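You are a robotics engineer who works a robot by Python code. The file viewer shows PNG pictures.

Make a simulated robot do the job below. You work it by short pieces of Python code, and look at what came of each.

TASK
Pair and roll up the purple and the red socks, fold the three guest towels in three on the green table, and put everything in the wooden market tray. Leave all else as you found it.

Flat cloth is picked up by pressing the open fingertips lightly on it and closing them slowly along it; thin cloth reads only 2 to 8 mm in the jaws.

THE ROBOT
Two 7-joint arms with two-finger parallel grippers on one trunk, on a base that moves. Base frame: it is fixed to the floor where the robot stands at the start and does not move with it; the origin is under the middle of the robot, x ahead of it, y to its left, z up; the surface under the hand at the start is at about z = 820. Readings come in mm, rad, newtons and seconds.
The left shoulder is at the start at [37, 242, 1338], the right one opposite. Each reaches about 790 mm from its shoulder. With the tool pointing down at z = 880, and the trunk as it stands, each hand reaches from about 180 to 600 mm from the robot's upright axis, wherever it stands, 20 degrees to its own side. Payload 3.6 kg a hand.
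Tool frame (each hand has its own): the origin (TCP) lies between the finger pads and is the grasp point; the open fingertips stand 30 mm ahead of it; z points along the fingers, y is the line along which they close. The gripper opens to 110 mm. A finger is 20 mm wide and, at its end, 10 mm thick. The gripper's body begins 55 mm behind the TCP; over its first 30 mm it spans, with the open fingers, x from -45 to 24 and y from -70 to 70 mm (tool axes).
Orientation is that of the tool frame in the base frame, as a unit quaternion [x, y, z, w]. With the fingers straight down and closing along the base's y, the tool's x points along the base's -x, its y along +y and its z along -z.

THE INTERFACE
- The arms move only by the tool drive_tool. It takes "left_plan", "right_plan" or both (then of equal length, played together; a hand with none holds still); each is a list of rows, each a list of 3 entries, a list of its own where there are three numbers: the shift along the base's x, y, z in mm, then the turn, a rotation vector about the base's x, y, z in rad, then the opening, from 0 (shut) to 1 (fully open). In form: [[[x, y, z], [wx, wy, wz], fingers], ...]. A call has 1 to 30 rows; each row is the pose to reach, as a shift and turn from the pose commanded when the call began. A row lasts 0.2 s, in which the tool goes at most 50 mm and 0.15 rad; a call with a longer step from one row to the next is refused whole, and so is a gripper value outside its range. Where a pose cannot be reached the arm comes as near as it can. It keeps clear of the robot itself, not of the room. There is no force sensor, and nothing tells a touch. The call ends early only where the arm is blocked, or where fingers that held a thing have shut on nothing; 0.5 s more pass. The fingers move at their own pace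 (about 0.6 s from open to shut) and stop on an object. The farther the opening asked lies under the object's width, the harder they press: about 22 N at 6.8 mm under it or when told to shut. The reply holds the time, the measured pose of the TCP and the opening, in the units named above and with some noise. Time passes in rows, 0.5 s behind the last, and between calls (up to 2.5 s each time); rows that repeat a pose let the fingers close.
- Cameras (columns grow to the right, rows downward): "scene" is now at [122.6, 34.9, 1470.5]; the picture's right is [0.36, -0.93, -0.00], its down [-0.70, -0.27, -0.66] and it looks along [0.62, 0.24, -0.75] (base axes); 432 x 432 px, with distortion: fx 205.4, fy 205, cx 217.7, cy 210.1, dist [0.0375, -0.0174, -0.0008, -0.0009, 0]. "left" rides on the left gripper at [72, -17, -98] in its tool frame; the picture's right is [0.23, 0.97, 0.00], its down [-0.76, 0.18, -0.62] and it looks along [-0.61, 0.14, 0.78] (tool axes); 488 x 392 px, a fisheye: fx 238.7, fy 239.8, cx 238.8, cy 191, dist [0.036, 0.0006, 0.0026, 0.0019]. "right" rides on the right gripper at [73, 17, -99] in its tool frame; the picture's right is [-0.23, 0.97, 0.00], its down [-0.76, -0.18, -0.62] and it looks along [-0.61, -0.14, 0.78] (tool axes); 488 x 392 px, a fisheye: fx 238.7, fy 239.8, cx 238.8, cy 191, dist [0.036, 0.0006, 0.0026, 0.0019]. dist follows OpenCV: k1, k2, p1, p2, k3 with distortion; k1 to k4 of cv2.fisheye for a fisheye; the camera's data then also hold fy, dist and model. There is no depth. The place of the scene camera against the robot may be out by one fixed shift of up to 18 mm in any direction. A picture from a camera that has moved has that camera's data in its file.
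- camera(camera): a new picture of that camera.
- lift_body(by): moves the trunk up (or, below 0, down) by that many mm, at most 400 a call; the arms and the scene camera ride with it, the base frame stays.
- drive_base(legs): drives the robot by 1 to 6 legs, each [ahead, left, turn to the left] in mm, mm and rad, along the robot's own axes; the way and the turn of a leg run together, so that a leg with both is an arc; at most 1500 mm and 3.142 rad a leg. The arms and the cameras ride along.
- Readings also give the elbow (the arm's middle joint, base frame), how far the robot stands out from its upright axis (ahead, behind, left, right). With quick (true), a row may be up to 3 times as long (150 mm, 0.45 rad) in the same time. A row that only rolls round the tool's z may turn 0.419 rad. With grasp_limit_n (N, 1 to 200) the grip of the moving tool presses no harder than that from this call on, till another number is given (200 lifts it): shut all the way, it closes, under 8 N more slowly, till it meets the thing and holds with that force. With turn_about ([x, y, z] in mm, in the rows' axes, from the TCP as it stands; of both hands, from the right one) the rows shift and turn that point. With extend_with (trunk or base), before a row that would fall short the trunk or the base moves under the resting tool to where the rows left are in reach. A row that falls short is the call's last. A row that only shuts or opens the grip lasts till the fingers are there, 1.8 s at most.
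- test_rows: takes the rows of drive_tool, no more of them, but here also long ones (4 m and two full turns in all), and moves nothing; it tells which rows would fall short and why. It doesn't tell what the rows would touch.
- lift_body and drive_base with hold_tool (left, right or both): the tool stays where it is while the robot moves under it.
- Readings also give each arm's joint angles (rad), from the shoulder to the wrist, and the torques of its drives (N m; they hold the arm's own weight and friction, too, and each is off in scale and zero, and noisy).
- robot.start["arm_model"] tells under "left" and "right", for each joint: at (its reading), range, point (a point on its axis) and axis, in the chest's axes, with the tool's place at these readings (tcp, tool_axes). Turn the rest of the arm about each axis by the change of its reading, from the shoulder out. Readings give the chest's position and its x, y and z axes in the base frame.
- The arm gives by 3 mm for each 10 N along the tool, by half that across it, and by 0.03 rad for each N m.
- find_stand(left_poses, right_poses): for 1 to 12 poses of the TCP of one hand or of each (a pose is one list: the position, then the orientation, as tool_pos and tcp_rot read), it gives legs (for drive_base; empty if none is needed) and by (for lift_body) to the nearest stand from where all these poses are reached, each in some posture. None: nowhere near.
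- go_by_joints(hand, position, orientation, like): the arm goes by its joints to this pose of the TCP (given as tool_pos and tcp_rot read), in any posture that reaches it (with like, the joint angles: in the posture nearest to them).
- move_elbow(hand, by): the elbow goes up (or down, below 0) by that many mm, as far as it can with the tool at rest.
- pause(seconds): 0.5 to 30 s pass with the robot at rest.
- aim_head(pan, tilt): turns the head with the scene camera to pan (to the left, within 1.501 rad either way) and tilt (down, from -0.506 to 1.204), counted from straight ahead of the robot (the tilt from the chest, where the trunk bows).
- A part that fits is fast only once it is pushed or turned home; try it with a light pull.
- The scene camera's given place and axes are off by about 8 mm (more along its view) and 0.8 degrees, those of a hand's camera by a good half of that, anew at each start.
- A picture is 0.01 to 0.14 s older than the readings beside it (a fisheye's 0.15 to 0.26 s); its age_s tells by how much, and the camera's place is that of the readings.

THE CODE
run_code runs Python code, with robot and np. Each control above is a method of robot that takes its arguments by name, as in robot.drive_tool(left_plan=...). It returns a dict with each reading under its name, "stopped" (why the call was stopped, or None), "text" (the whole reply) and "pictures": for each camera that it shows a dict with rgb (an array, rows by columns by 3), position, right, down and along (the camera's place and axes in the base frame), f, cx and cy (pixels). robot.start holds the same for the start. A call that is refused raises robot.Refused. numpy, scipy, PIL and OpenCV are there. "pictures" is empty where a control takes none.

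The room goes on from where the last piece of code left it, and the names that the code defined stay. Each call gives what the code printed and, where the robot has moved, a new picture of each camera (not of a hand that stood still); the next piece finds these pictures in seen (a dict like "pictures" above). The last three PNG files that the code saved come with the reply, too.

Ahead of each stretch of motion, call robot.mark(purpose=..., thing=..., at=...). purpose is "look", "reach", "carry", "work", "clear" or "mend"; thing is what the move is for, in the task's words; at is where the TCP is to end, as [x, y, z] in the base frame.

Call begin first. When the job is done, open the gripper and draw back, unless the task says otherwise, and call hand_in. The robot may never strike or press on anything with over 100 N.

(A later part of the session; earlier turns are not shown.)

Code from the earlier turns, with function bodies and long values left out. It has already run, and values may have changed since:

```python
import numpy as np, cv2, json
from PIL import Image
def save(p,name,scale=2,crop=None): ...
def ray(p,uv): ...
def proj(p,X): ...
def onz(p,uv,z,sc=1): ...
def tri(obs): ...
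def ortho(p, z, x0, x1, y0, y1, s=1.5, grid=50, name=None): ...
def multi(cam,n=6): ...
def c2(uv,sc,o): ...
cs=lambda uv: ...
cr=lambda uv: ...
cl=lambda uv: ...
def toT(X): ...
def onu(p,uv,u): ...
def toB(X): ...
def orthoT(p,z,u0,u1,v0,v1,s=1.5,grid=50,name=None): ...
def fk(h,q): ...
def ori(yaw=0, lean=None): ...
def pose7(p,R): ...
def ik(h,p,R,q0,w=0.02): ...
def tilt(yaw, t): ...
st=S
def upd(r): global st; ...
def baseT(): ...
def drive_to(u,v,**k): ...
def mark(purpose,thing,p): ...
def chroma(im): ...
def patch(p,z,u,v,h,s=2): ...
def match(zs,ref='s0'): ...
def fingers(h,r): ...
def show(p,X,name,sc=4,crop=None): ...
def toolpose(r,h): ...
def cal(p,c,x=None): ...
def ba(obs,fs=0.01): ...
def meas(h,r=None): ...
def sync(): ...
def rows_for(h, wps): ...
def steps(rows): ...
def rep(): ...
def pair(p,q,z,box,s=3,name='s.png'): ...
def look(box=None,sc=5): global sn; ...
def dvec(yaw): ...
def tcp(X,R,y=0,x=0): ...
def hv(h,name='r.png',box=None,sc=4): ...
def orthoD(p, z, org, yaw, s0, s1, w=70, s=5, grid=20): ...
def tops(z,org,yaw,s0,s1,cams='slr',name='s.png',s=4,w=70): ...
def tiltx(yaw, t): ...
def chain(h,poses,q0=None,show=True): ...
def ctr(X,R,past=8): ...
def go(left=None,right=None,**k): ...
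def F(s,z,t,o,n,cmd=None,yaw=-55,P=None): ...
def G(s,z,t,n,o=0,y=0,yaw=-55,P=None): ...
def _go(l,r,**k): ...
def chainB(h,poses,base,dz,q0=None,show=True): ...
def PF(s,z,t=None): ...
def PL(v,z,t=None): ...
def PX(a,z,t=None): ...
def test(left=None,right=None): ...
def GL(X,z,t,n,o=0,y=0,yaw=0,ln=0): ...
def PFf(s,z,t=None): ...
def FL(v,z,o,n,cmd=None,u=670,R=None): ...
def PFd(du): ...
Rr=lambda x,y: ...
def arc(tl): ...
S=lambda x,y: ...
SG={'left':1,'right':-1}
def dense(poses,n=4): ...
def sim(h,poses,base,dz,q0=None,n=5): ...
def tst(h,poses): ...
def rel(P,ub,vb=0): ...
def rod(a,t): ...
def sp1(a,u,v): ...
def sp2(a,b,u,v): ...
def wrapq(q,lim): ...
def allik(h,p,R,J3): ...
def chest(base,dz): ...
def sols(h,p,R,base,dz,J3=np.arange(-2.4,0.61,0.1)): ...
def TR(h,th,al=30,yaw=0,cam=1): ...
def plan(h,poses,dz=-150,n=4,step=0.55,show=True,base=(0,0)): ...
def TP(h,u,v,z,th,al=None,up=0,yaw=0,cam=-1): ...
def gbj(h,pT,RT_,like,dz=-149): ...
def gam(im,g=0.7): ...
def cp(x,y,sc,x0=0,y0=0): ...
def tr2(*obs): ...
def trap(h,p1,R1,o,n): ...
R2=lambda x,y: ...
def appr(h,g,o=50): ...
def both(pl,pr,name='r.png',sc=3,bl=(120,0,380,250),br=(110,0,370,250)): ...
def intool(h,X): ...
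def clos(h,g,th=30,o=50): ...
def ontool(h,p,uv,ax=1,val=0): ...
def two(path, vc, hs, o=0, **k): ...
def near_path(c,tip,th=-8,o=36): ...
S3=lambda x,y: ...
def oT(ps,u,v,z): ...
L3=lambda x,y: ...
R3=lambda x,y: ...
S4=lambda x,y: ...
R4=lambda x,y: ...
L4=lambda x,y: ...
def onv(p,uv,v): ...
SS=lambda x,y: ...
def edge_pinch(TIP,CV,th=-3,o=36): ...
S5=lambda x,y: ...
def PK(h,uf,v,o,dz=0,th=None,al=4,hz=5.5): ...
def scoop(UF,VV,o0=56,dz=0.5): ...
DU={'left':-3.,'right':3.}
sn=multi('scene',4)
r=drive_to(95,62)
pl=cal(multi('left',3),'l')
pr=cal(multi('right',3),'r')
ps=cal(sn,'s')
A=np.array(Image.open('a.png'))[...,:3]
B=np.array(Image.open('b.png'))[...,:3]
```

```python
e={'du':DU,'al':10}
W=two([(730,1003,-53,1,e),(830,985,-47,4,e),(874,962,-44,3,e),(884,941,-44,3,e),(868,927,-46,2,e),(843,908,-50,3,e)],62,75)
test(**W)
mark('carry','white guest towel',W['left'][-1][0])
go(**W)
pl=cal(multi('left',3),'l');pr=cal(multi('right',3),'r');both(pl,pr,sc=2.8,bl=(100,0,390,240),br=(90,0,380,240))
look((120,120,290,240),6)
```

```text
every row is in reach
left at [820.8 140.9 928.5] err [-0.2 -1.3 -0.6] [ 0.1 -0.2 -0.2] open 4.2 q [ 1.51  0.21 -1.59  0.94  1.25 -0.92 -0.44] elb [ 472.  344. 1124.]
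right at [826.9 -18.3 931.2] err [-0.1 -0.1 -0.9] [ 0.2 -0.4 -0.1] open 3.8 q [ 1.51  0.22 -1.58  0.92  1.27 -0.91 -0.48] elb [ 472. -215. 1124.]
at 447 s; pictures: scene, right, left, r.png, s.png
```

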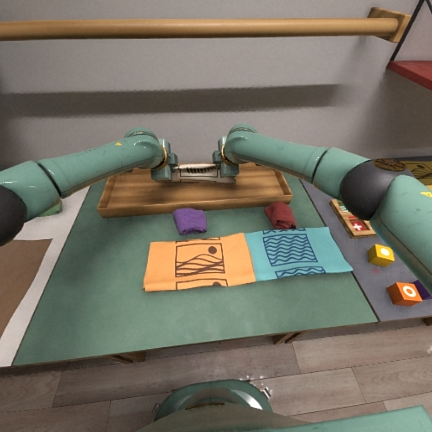

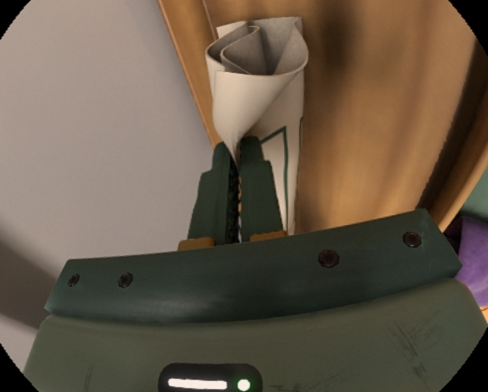

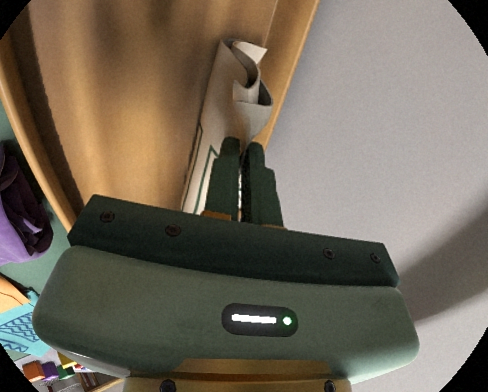

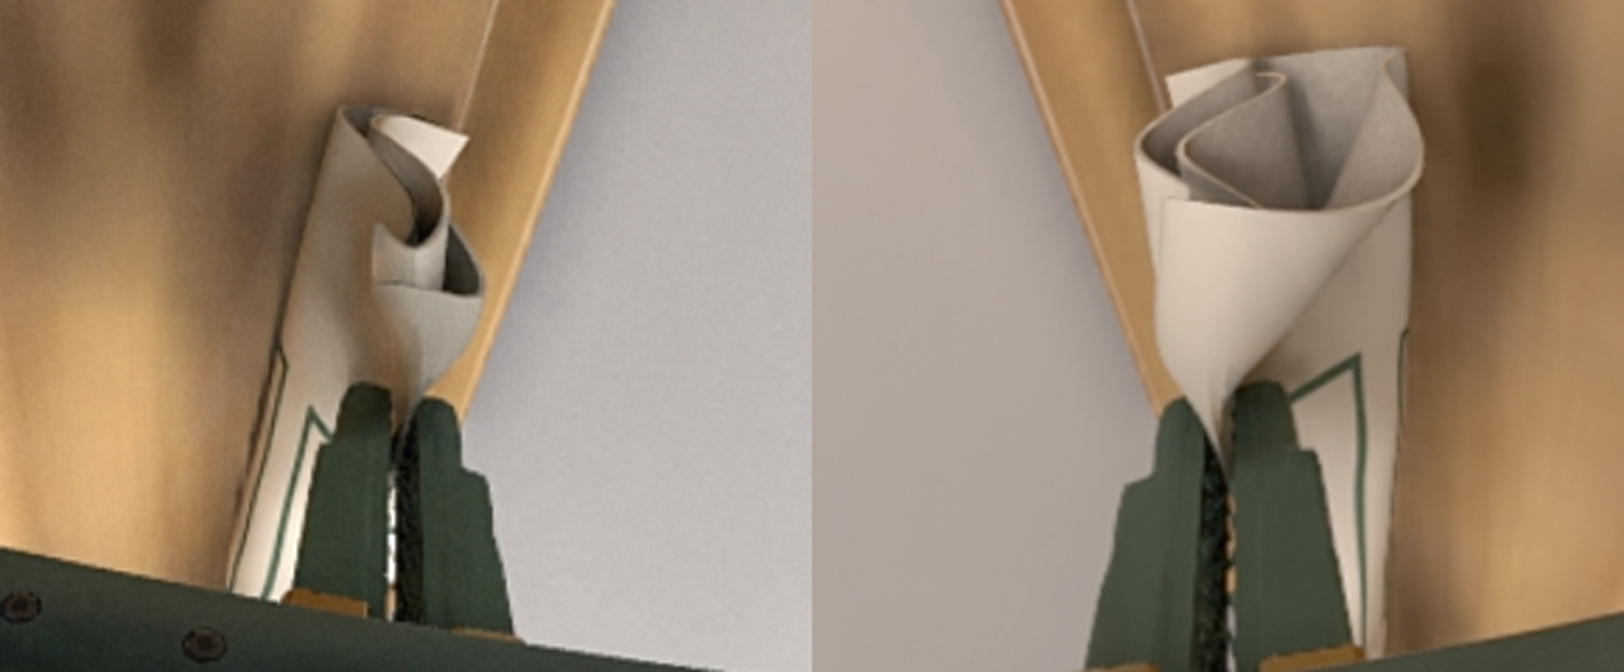

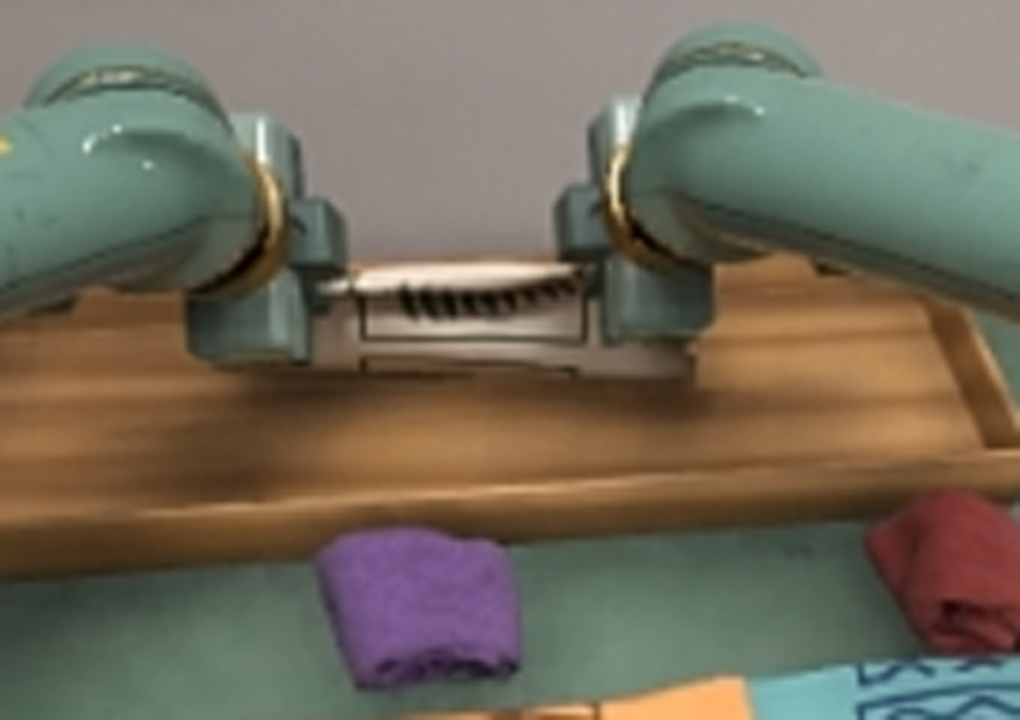

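```python
W=two([(818,890,-53,2,e),(792,868,-57,2,e),(772,850,-60,3,e)],62,75)
mark('carry','white guest towel',W['left'][-1][0])
go(**W)
pl=cal(multi('left',3),'l');pr=cal(multi('right',3),'r');both(pl,pr,sc=2.8,bl=(100,0,390,240),br=(90,0,380,240))
look((120,120,290,240),6)
```

```text
left at [754.2 141.7 873.6] err [-0.1 -0.5 -0.5] [-0.1  0.1 -0.1] open 4.0 q [ 1.44  0.3  -1.61  1.17  1.31 -1.06 -0.3 ] elb [ 461.  375. 1104.]
right at [760.5 -17.8 877.2] err [0.3 0.4 0.1] [-0.1 -0.3  0.1] open 3.8 q [ 1.44  0.32 -1.6   1.16  1.32 -1.05 -0.32] elb [ 461. -245. 1105.]
at 449 s; pictures: scene, right, left, r.png, s.png
```

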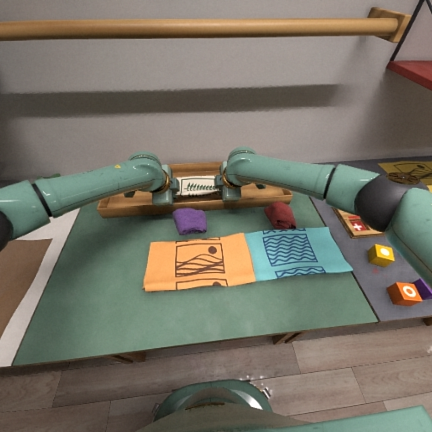

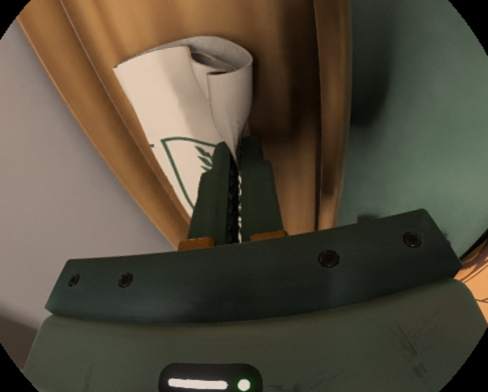

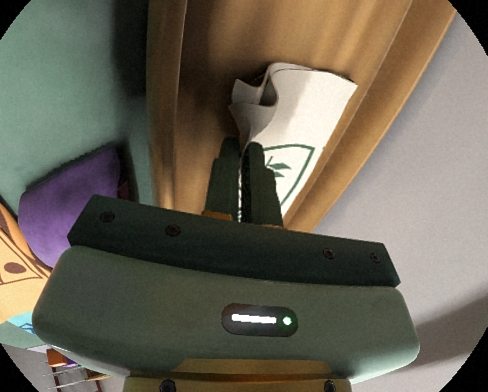

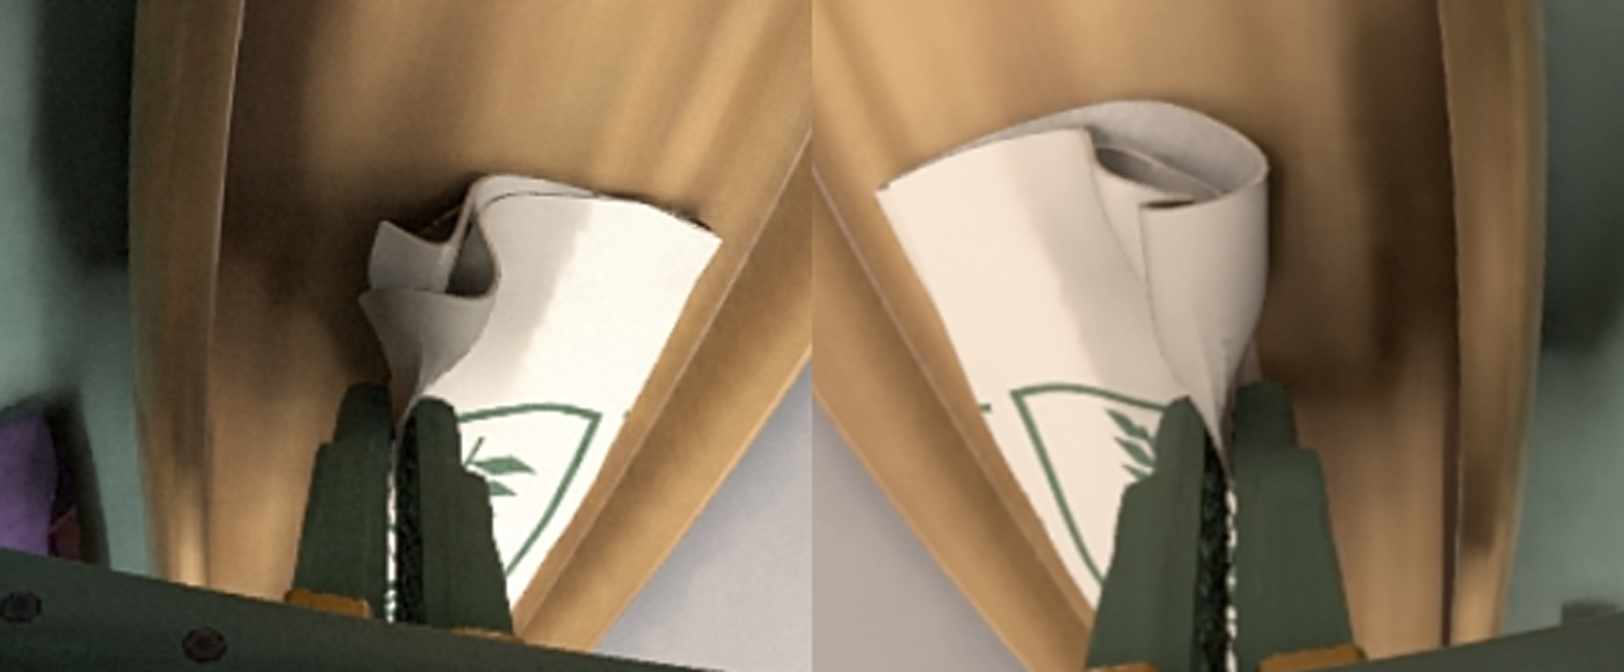

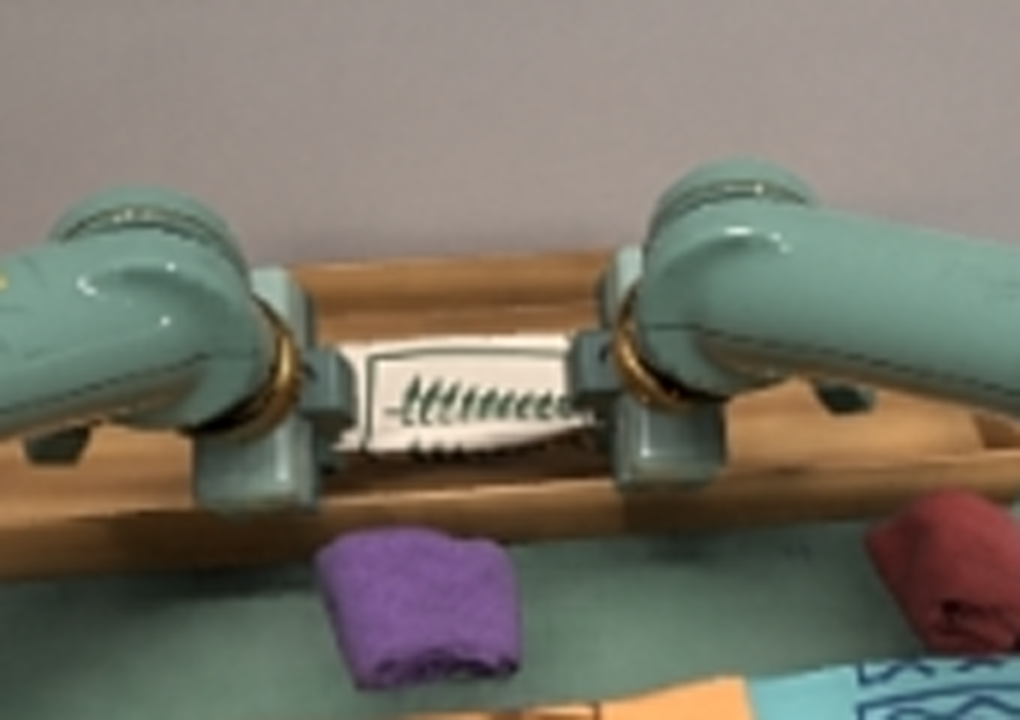

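```python
orthoT(pl,834,700,930,100,240,3.5,20,'a.png');orthoT(pr,838,700,930,-120,20,3.5,20,'b.png')
A=np.array(Image.open('a.png'))[...,:3];B=np.array(Image.open('b.png'))[...,:3]
save(np.hstack([A,gam(B)]),'r.png',1.1)
import os;os.remove('a.png');os.remove('b.png')
```

```text
at 449 s; pictures: r.png
```

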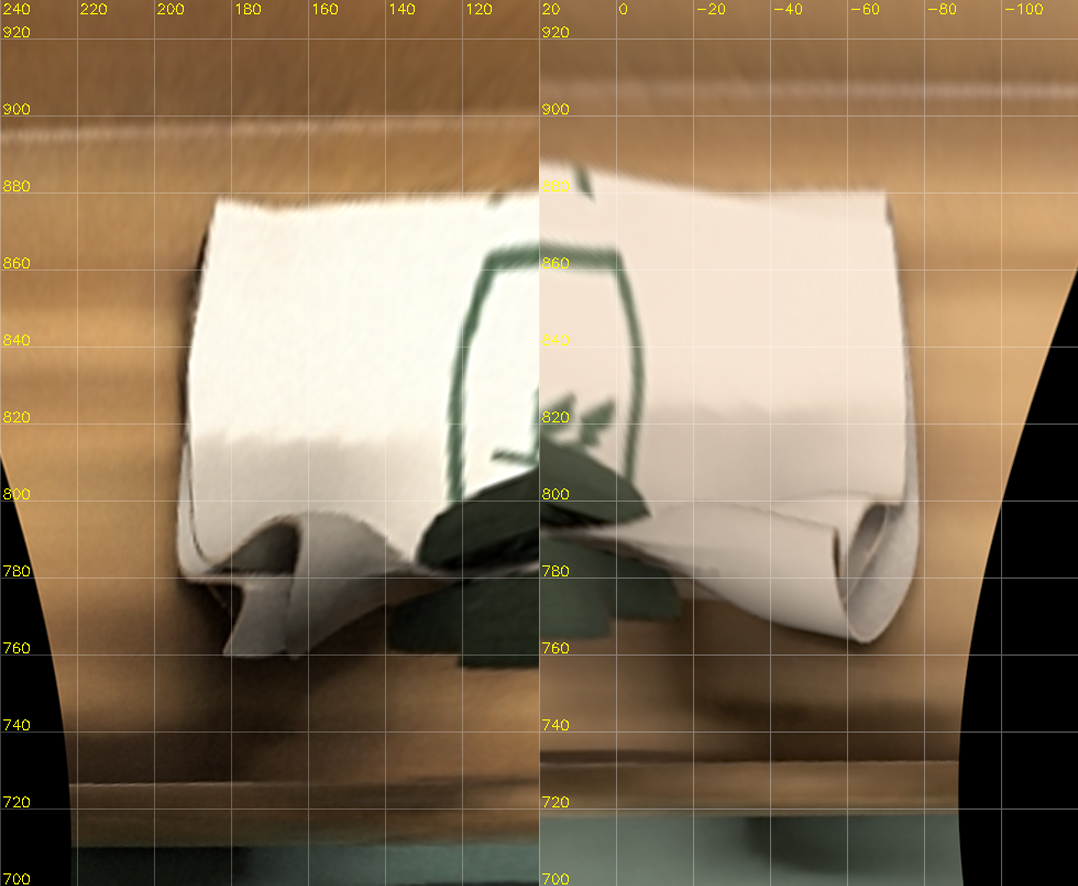

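```python
def E(o,**k): return dict({'du':DU,'al':10,'o':o,'up':o/2},**k)
W=two([(771,851,-62,3,E(18)),(765,870,-63,2,E(22)),(745,902,-65,2,E(30)),(712,940,-68,3,E(44))],62,75)
mark('clear','white guest towel',W['left'][-1][0])
go(**W)
pl=cal(multi('left',3),'l');pr=cal(multi('right',3),'r');both(pl,pr,sc=2.8,bl=(130,0,420,240),br=(60,0,350,240))
look((120,120,290,240),6)
```

```text
left at [677.4 142.  957.3] err [-0.1 -0.3 -0.4] [-0.1  0.1 -0.1] open 44.2 q [ 1.62  0.46 -1.61  1.58  1.59 -1.38 -0.02] elb [ 458.  422. 1159.]
right at [683.5 -18.2 961. ] err [-0.1 -0.   0.3] [ 0.2 -0.3  0. ] open 43.5 q [ 1.63  0.48 -1.62  1.58  1.6  -1.36 -0.05] elb [ 456. -294. 1162.]
at 453 s; pictures: scene, right, left, r.png, s.png
```

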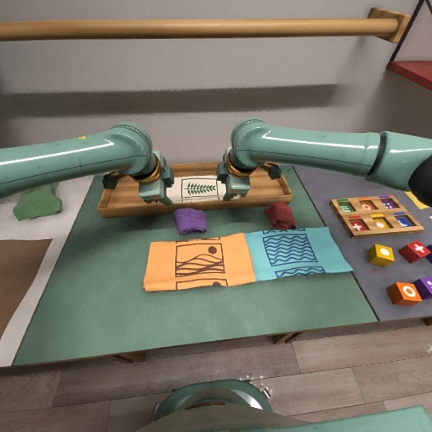

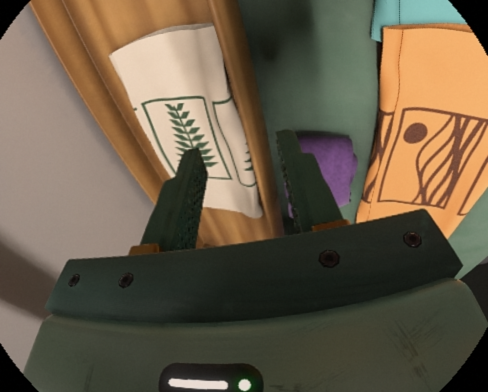

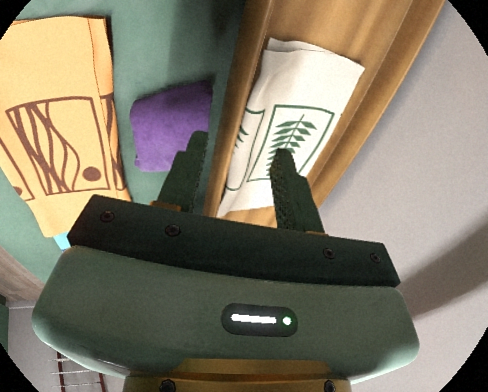

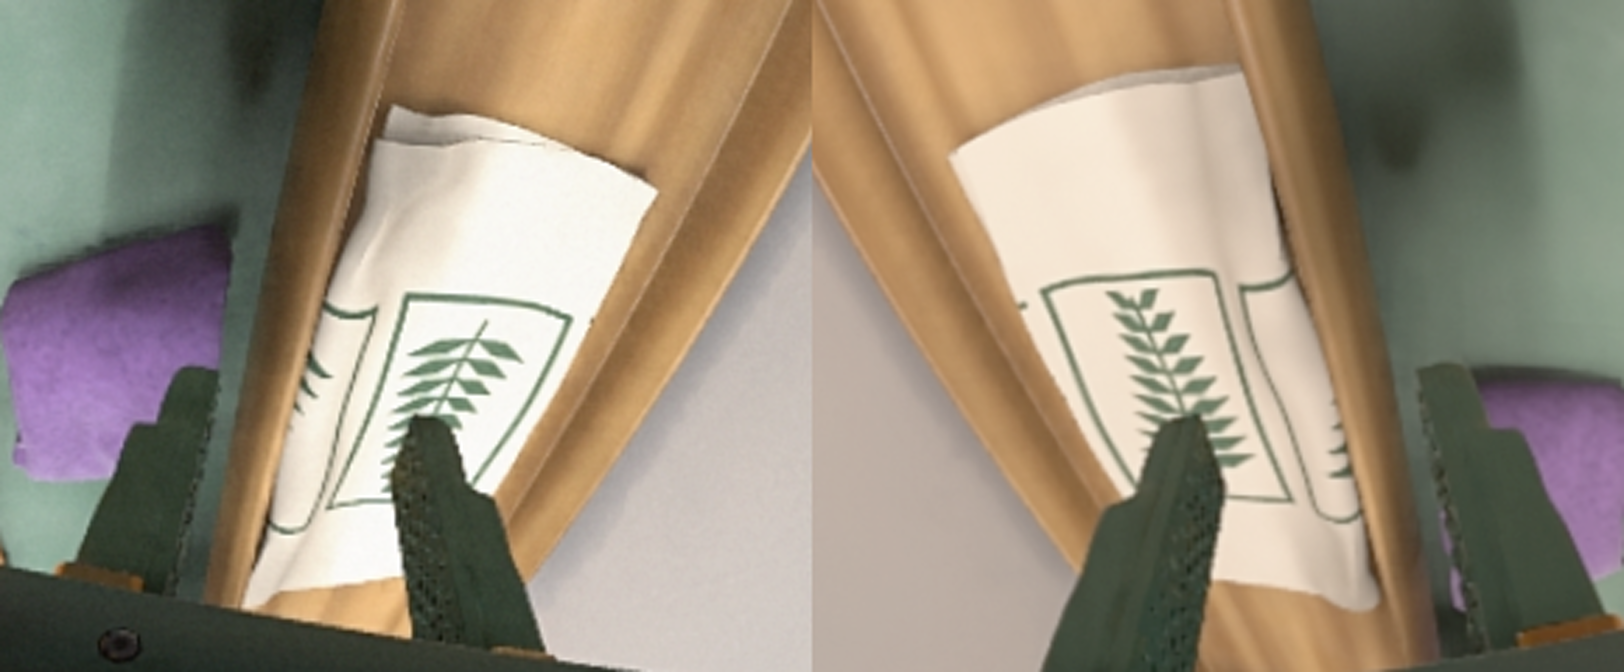

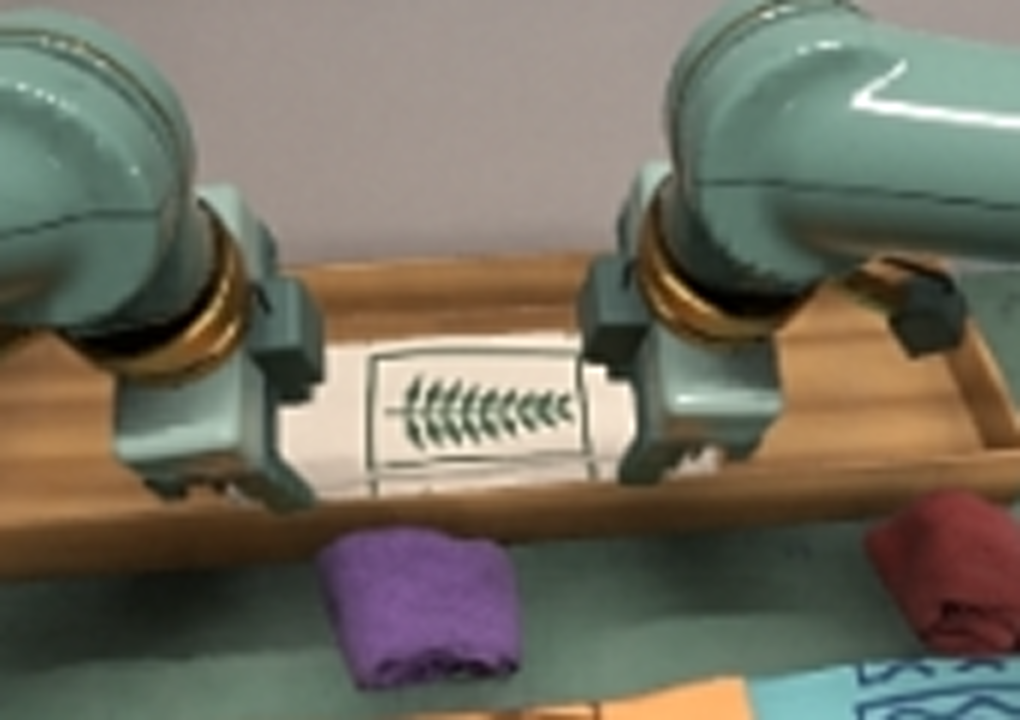

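```python
UF={'left':508.,'right':510.};VV={'left':144.,'right':-8.}
W={h:[(*TP(h,670,62+SG[h]*76,945,-70,al=9,up=24),48,1),(*TP(h,560,VV[h],915,-78,al=6,up=28),56,3),(*PK(h,UF[h]+5,VV[h],56,dz=45,th=-82,al=5),56,2),(*PK(h,UF[h],VV[h],56,dz=12),56,2),(*PK(h,UF[h],VV[h],56,dz=1.5),56,2)] for h in SG}
test(**W)
mark('reach','orange guest towel',W['left'][-1][0])
go(**W)
print(st['left_joint torques'],st['right_joint torques'])
pl=cal(multi('left',3),'l');pr=cal(multi('right',3),'r');both(pl,pr,sc=2.6,bl=(90,0,410,260),br=(80,0,400,260))
look((100,140,320,240),6)
```

```text
every row is in reach
left at [477.4 145.7 854.5] err [-0.2 -0.4  0.5] [ 0.2 -0.  -0.2] open 55.9 q [ 1.5   0.51 -1.84  2.05  1.58 -1.51  0.5 ] elb [ 445.  437. 1121.]
right at [479.3 -10.  857.9] err [-0.4  0.   0.4] [ 0.2 -0.1  0.2] open 56.2 q [ 1.52  0.51 -1.84  2.05  1.58 -1.5   0.49] elb [ 446. -303. 1124.]
[15.94, -0.31, 3.91, 1.45, -0.09, -0.08, 0.03] [12.6, 0.03, 5.9, 2.86, -0.07, -0.16, -0.08]
at 455 s; pictures: scene, right, left, r.png, s.png
```

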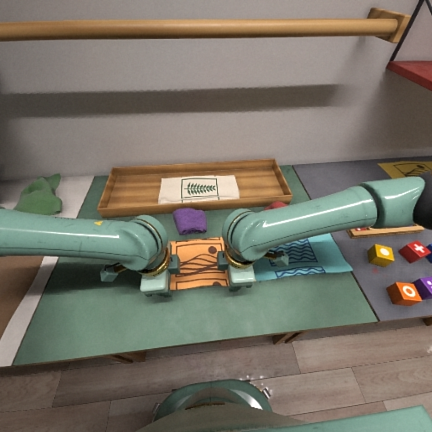

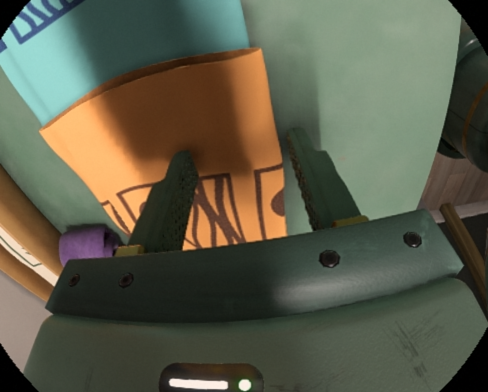

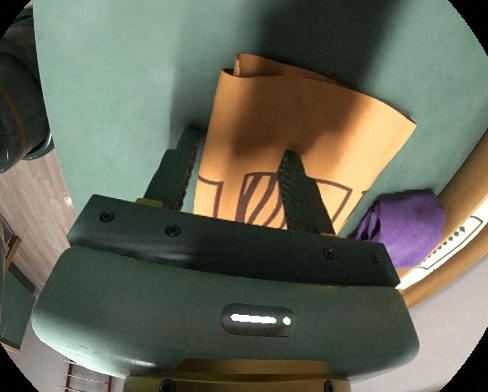

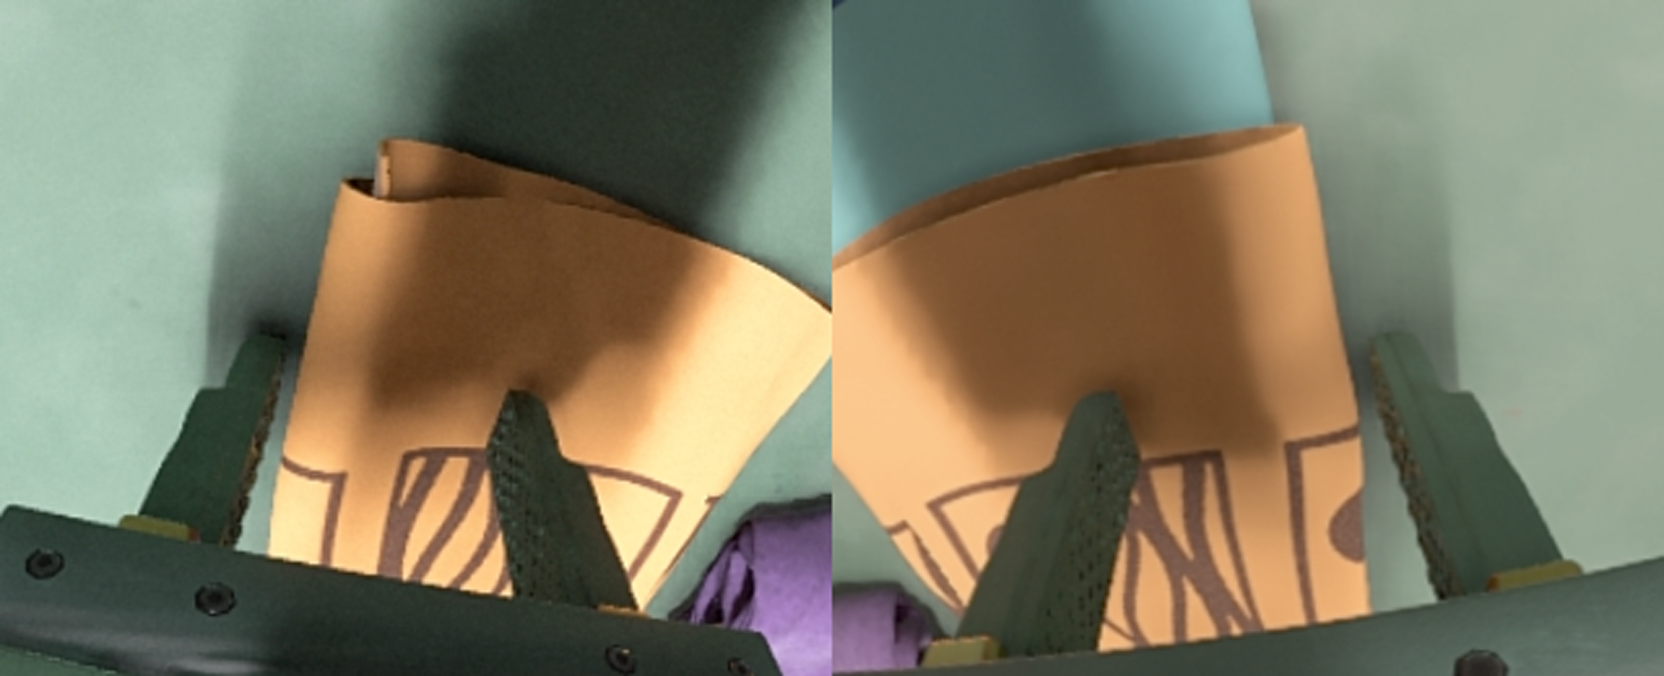

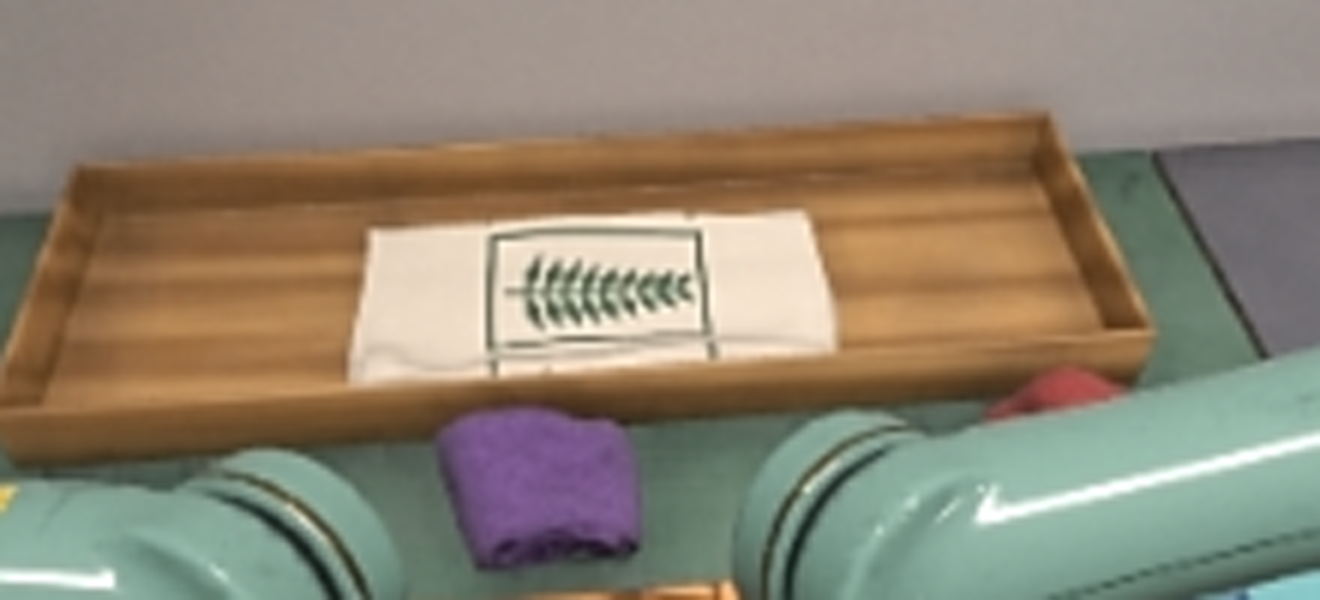

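```python
W=scoop(UF,VV,dz=0.3)
mark('reach','orange guest towel',W['left'][-1][0])
go(**W)
pl=cal(multi('left',3),'l');pr=cal(multi('right',3),'r');both(pl,pr,sc=3.6,bl=(160,20,400,220),br=(60,10,300,210))
```

```text
left at [494.9 146.  853.5] err [-1.  -0.1  1.1] [ 0.1  0.  -0.3] open 4.0 q [ 1.48  0.51 -1.87  2.11  1.32 -1.56  0.63] elb [ 442.  437. 1113.]
right at [496.6  -8.9 859.2] err [-1.2  1.2  3.3] [ 0.4 -0.2  0.1] open 3.9 q [ 1.5   0.51 -1.87  2.12  1.33 -1.55  0.64] elb [ 445. -302. 1118.]
at 457 s; pictures: scene, right, left, r.png
```

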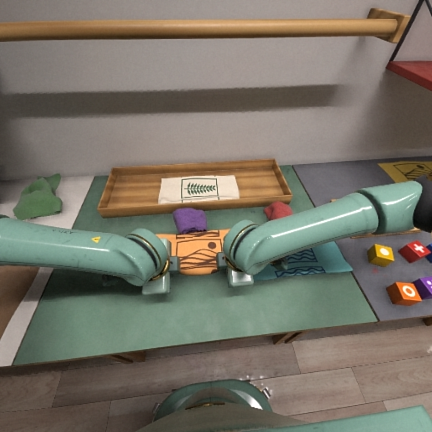

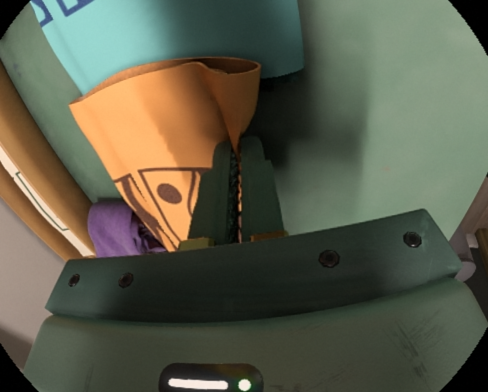

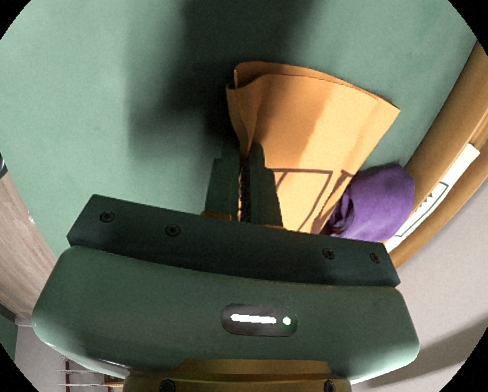

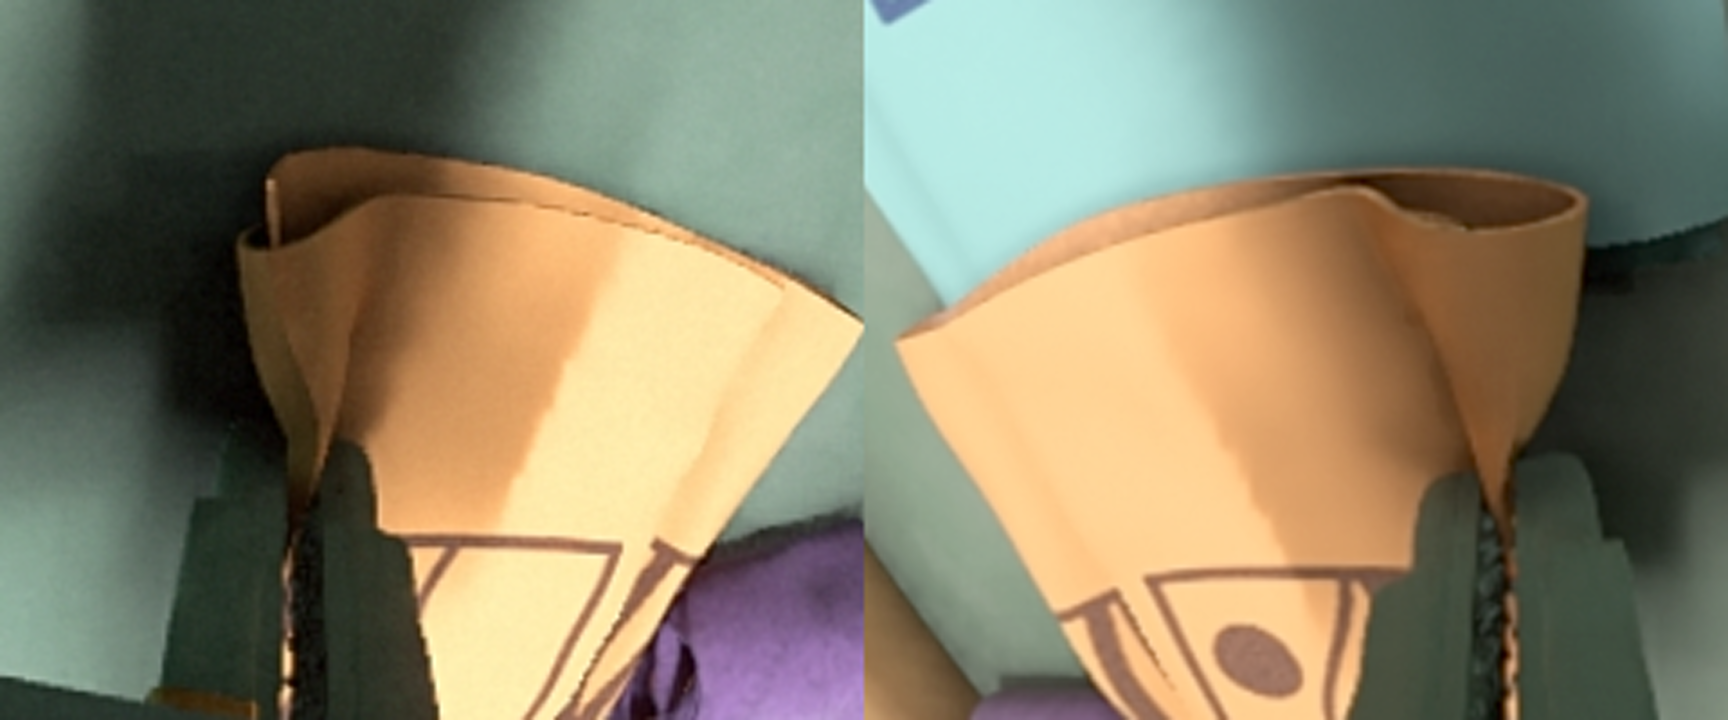

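```python
def o2(pl,pr,z,u0,u1,vl,vr,s=3.5,w=140):
    orthoT(pl,z,u0,u1,vl,vl+w,s,20,'a.png');orthoT(pr,z+3,u0,u1,vr-w,vr,s,20,'b.png')
    A=np.array(Image.open('a.png'))[...,:3];B=np.array(Image.open('b.png'))[...,:3]
    save(np.hstack([A,gam(B)]),'o.png',1.1);os.remove('a.png');os.remove('b.png')
o2(pl,pr,826,440,660,90,50,s=4,w=150)
pl=cal(multi('left',8),'l');pr=cal(multi('right',8),'r');both(pl,pr,sc=8,bl=(210,45,300,175),br=(185,40,275,170))
```

```text
at 457 s; pictures: o.png, r.png
```

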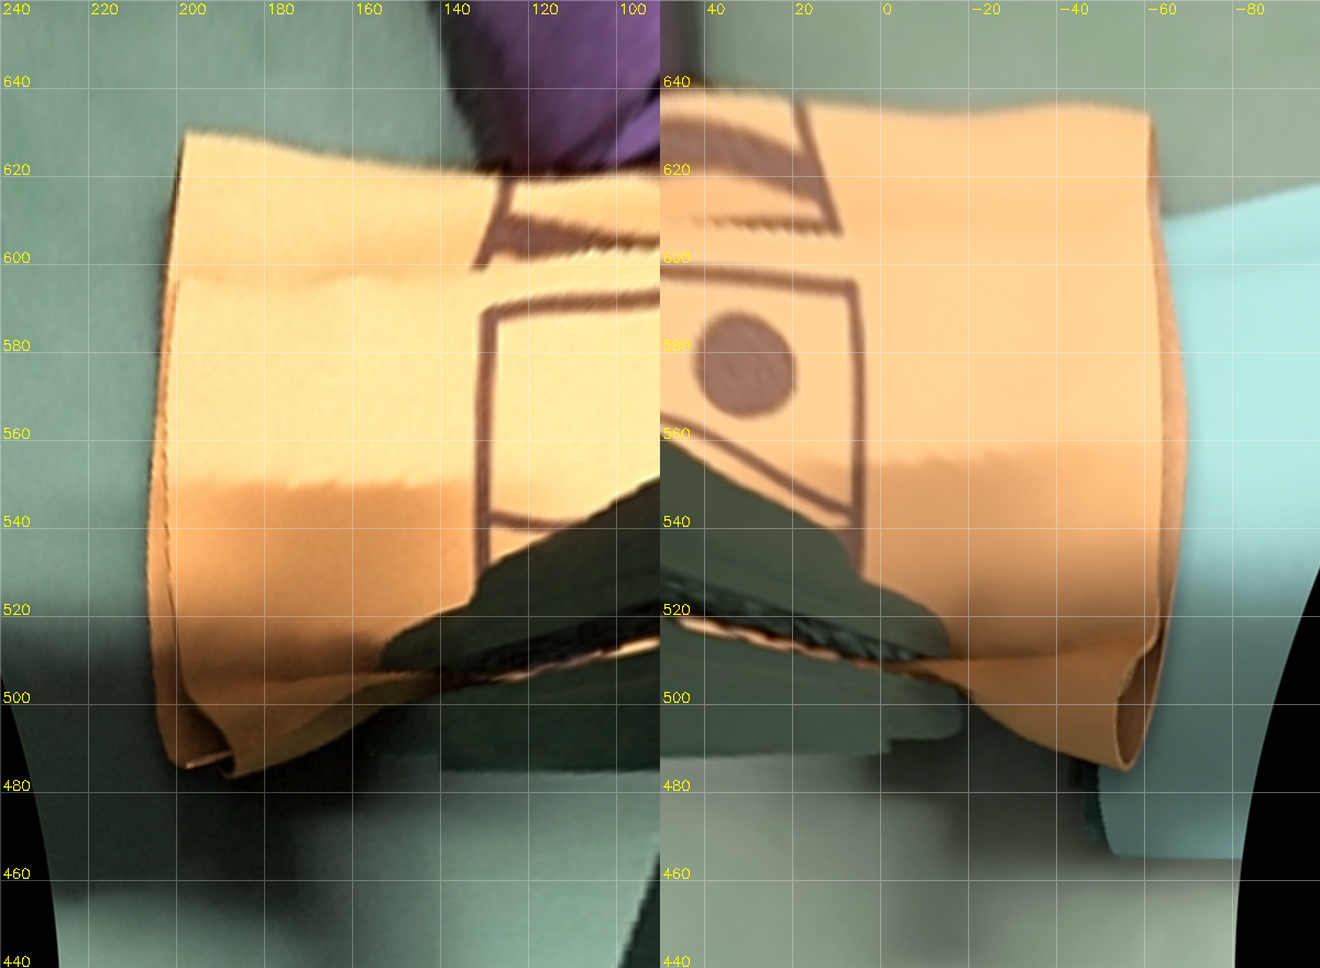

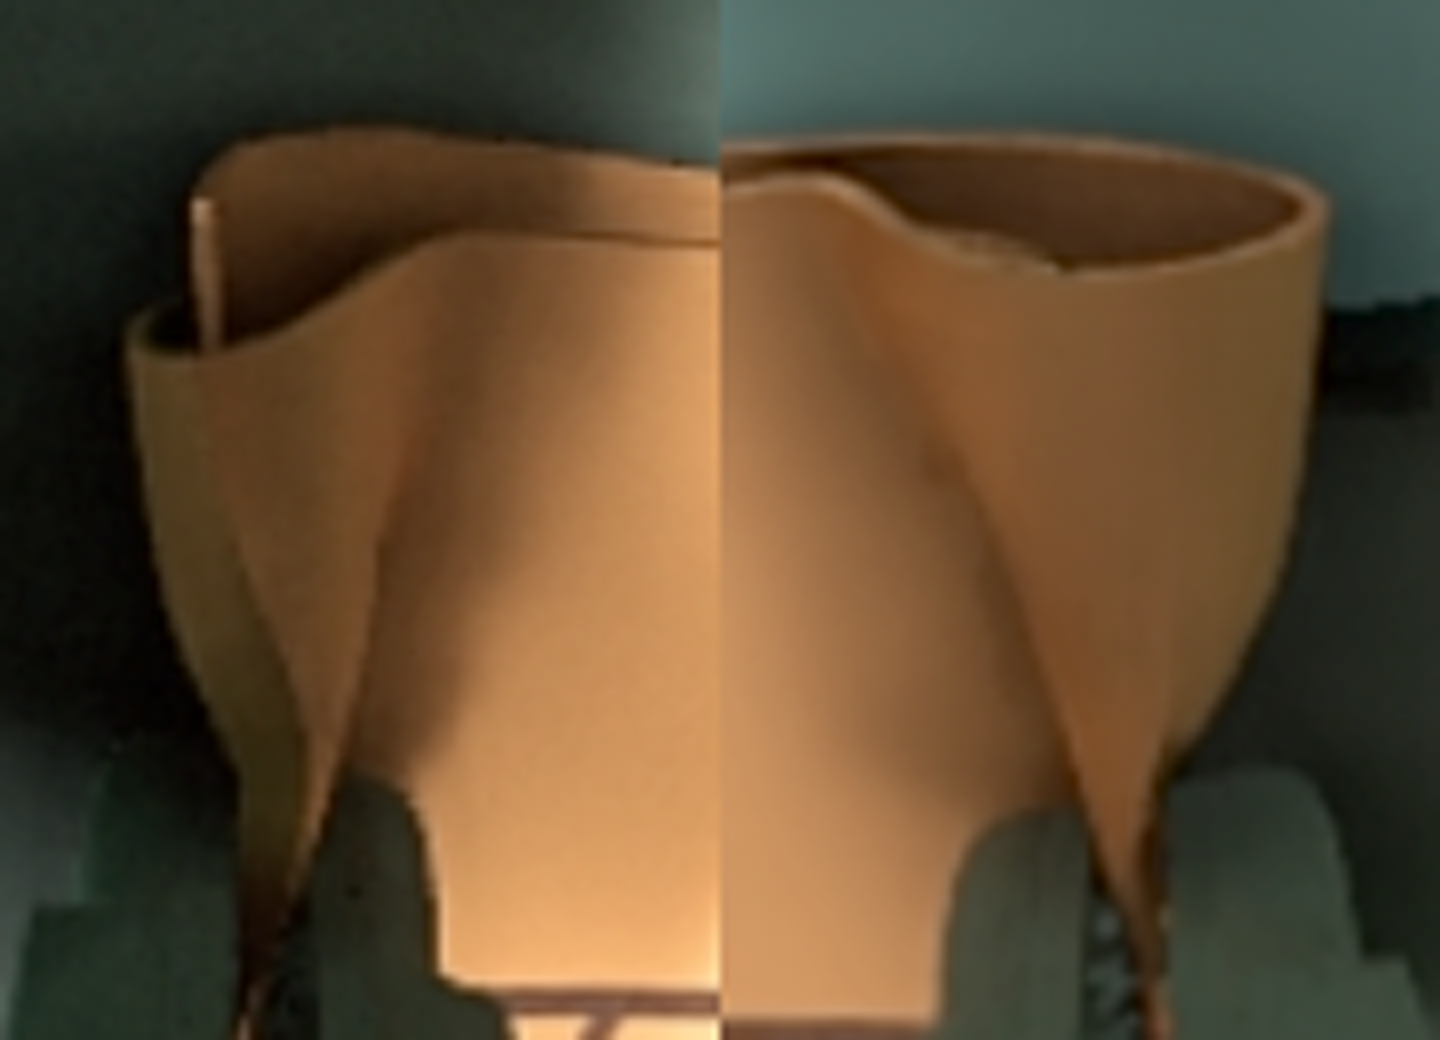

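```python
DU={'left':-1.,'right':1.}
W=two([(509,852,-71,2,{'du':DU,'al':4}),(525,892,-66,2,{'du':DU,'al':5}),(552,928,-62,3,{'du':DU,'al':6})],68,76)
mark('carry','orange guest towel',W['left'][-1][0])
go(**W)
pl=cal(multi('left',5),'l');pr=cal(multi('right',5),'r');both(pl,pr,sc=5,bl=(170,10,330,200),br=(160,10,320,200))
look((120,170,290,300),6)
```

```text
left at [536.6 147.3 953.3] err [-0.4  0.2  0.5] [0.1 0.  0.1] open 3.8 q [ 1.69  0.56 -1.79  2.21  1.4  -1.63  0.66] elb [ 446.  451. 1174.]
right at [539.2 -10.9 956.6] err [0.2 0.2 0.8] [ 0.2 -0.1 -0. ] open 3.4 q [ 1.69  0.56 -1.78  2.21  1.4  -1.64  0.65] elb [ 447. -316. 1175.]
at 459 s; pictures: scene, right, left, r.png, s.png
```

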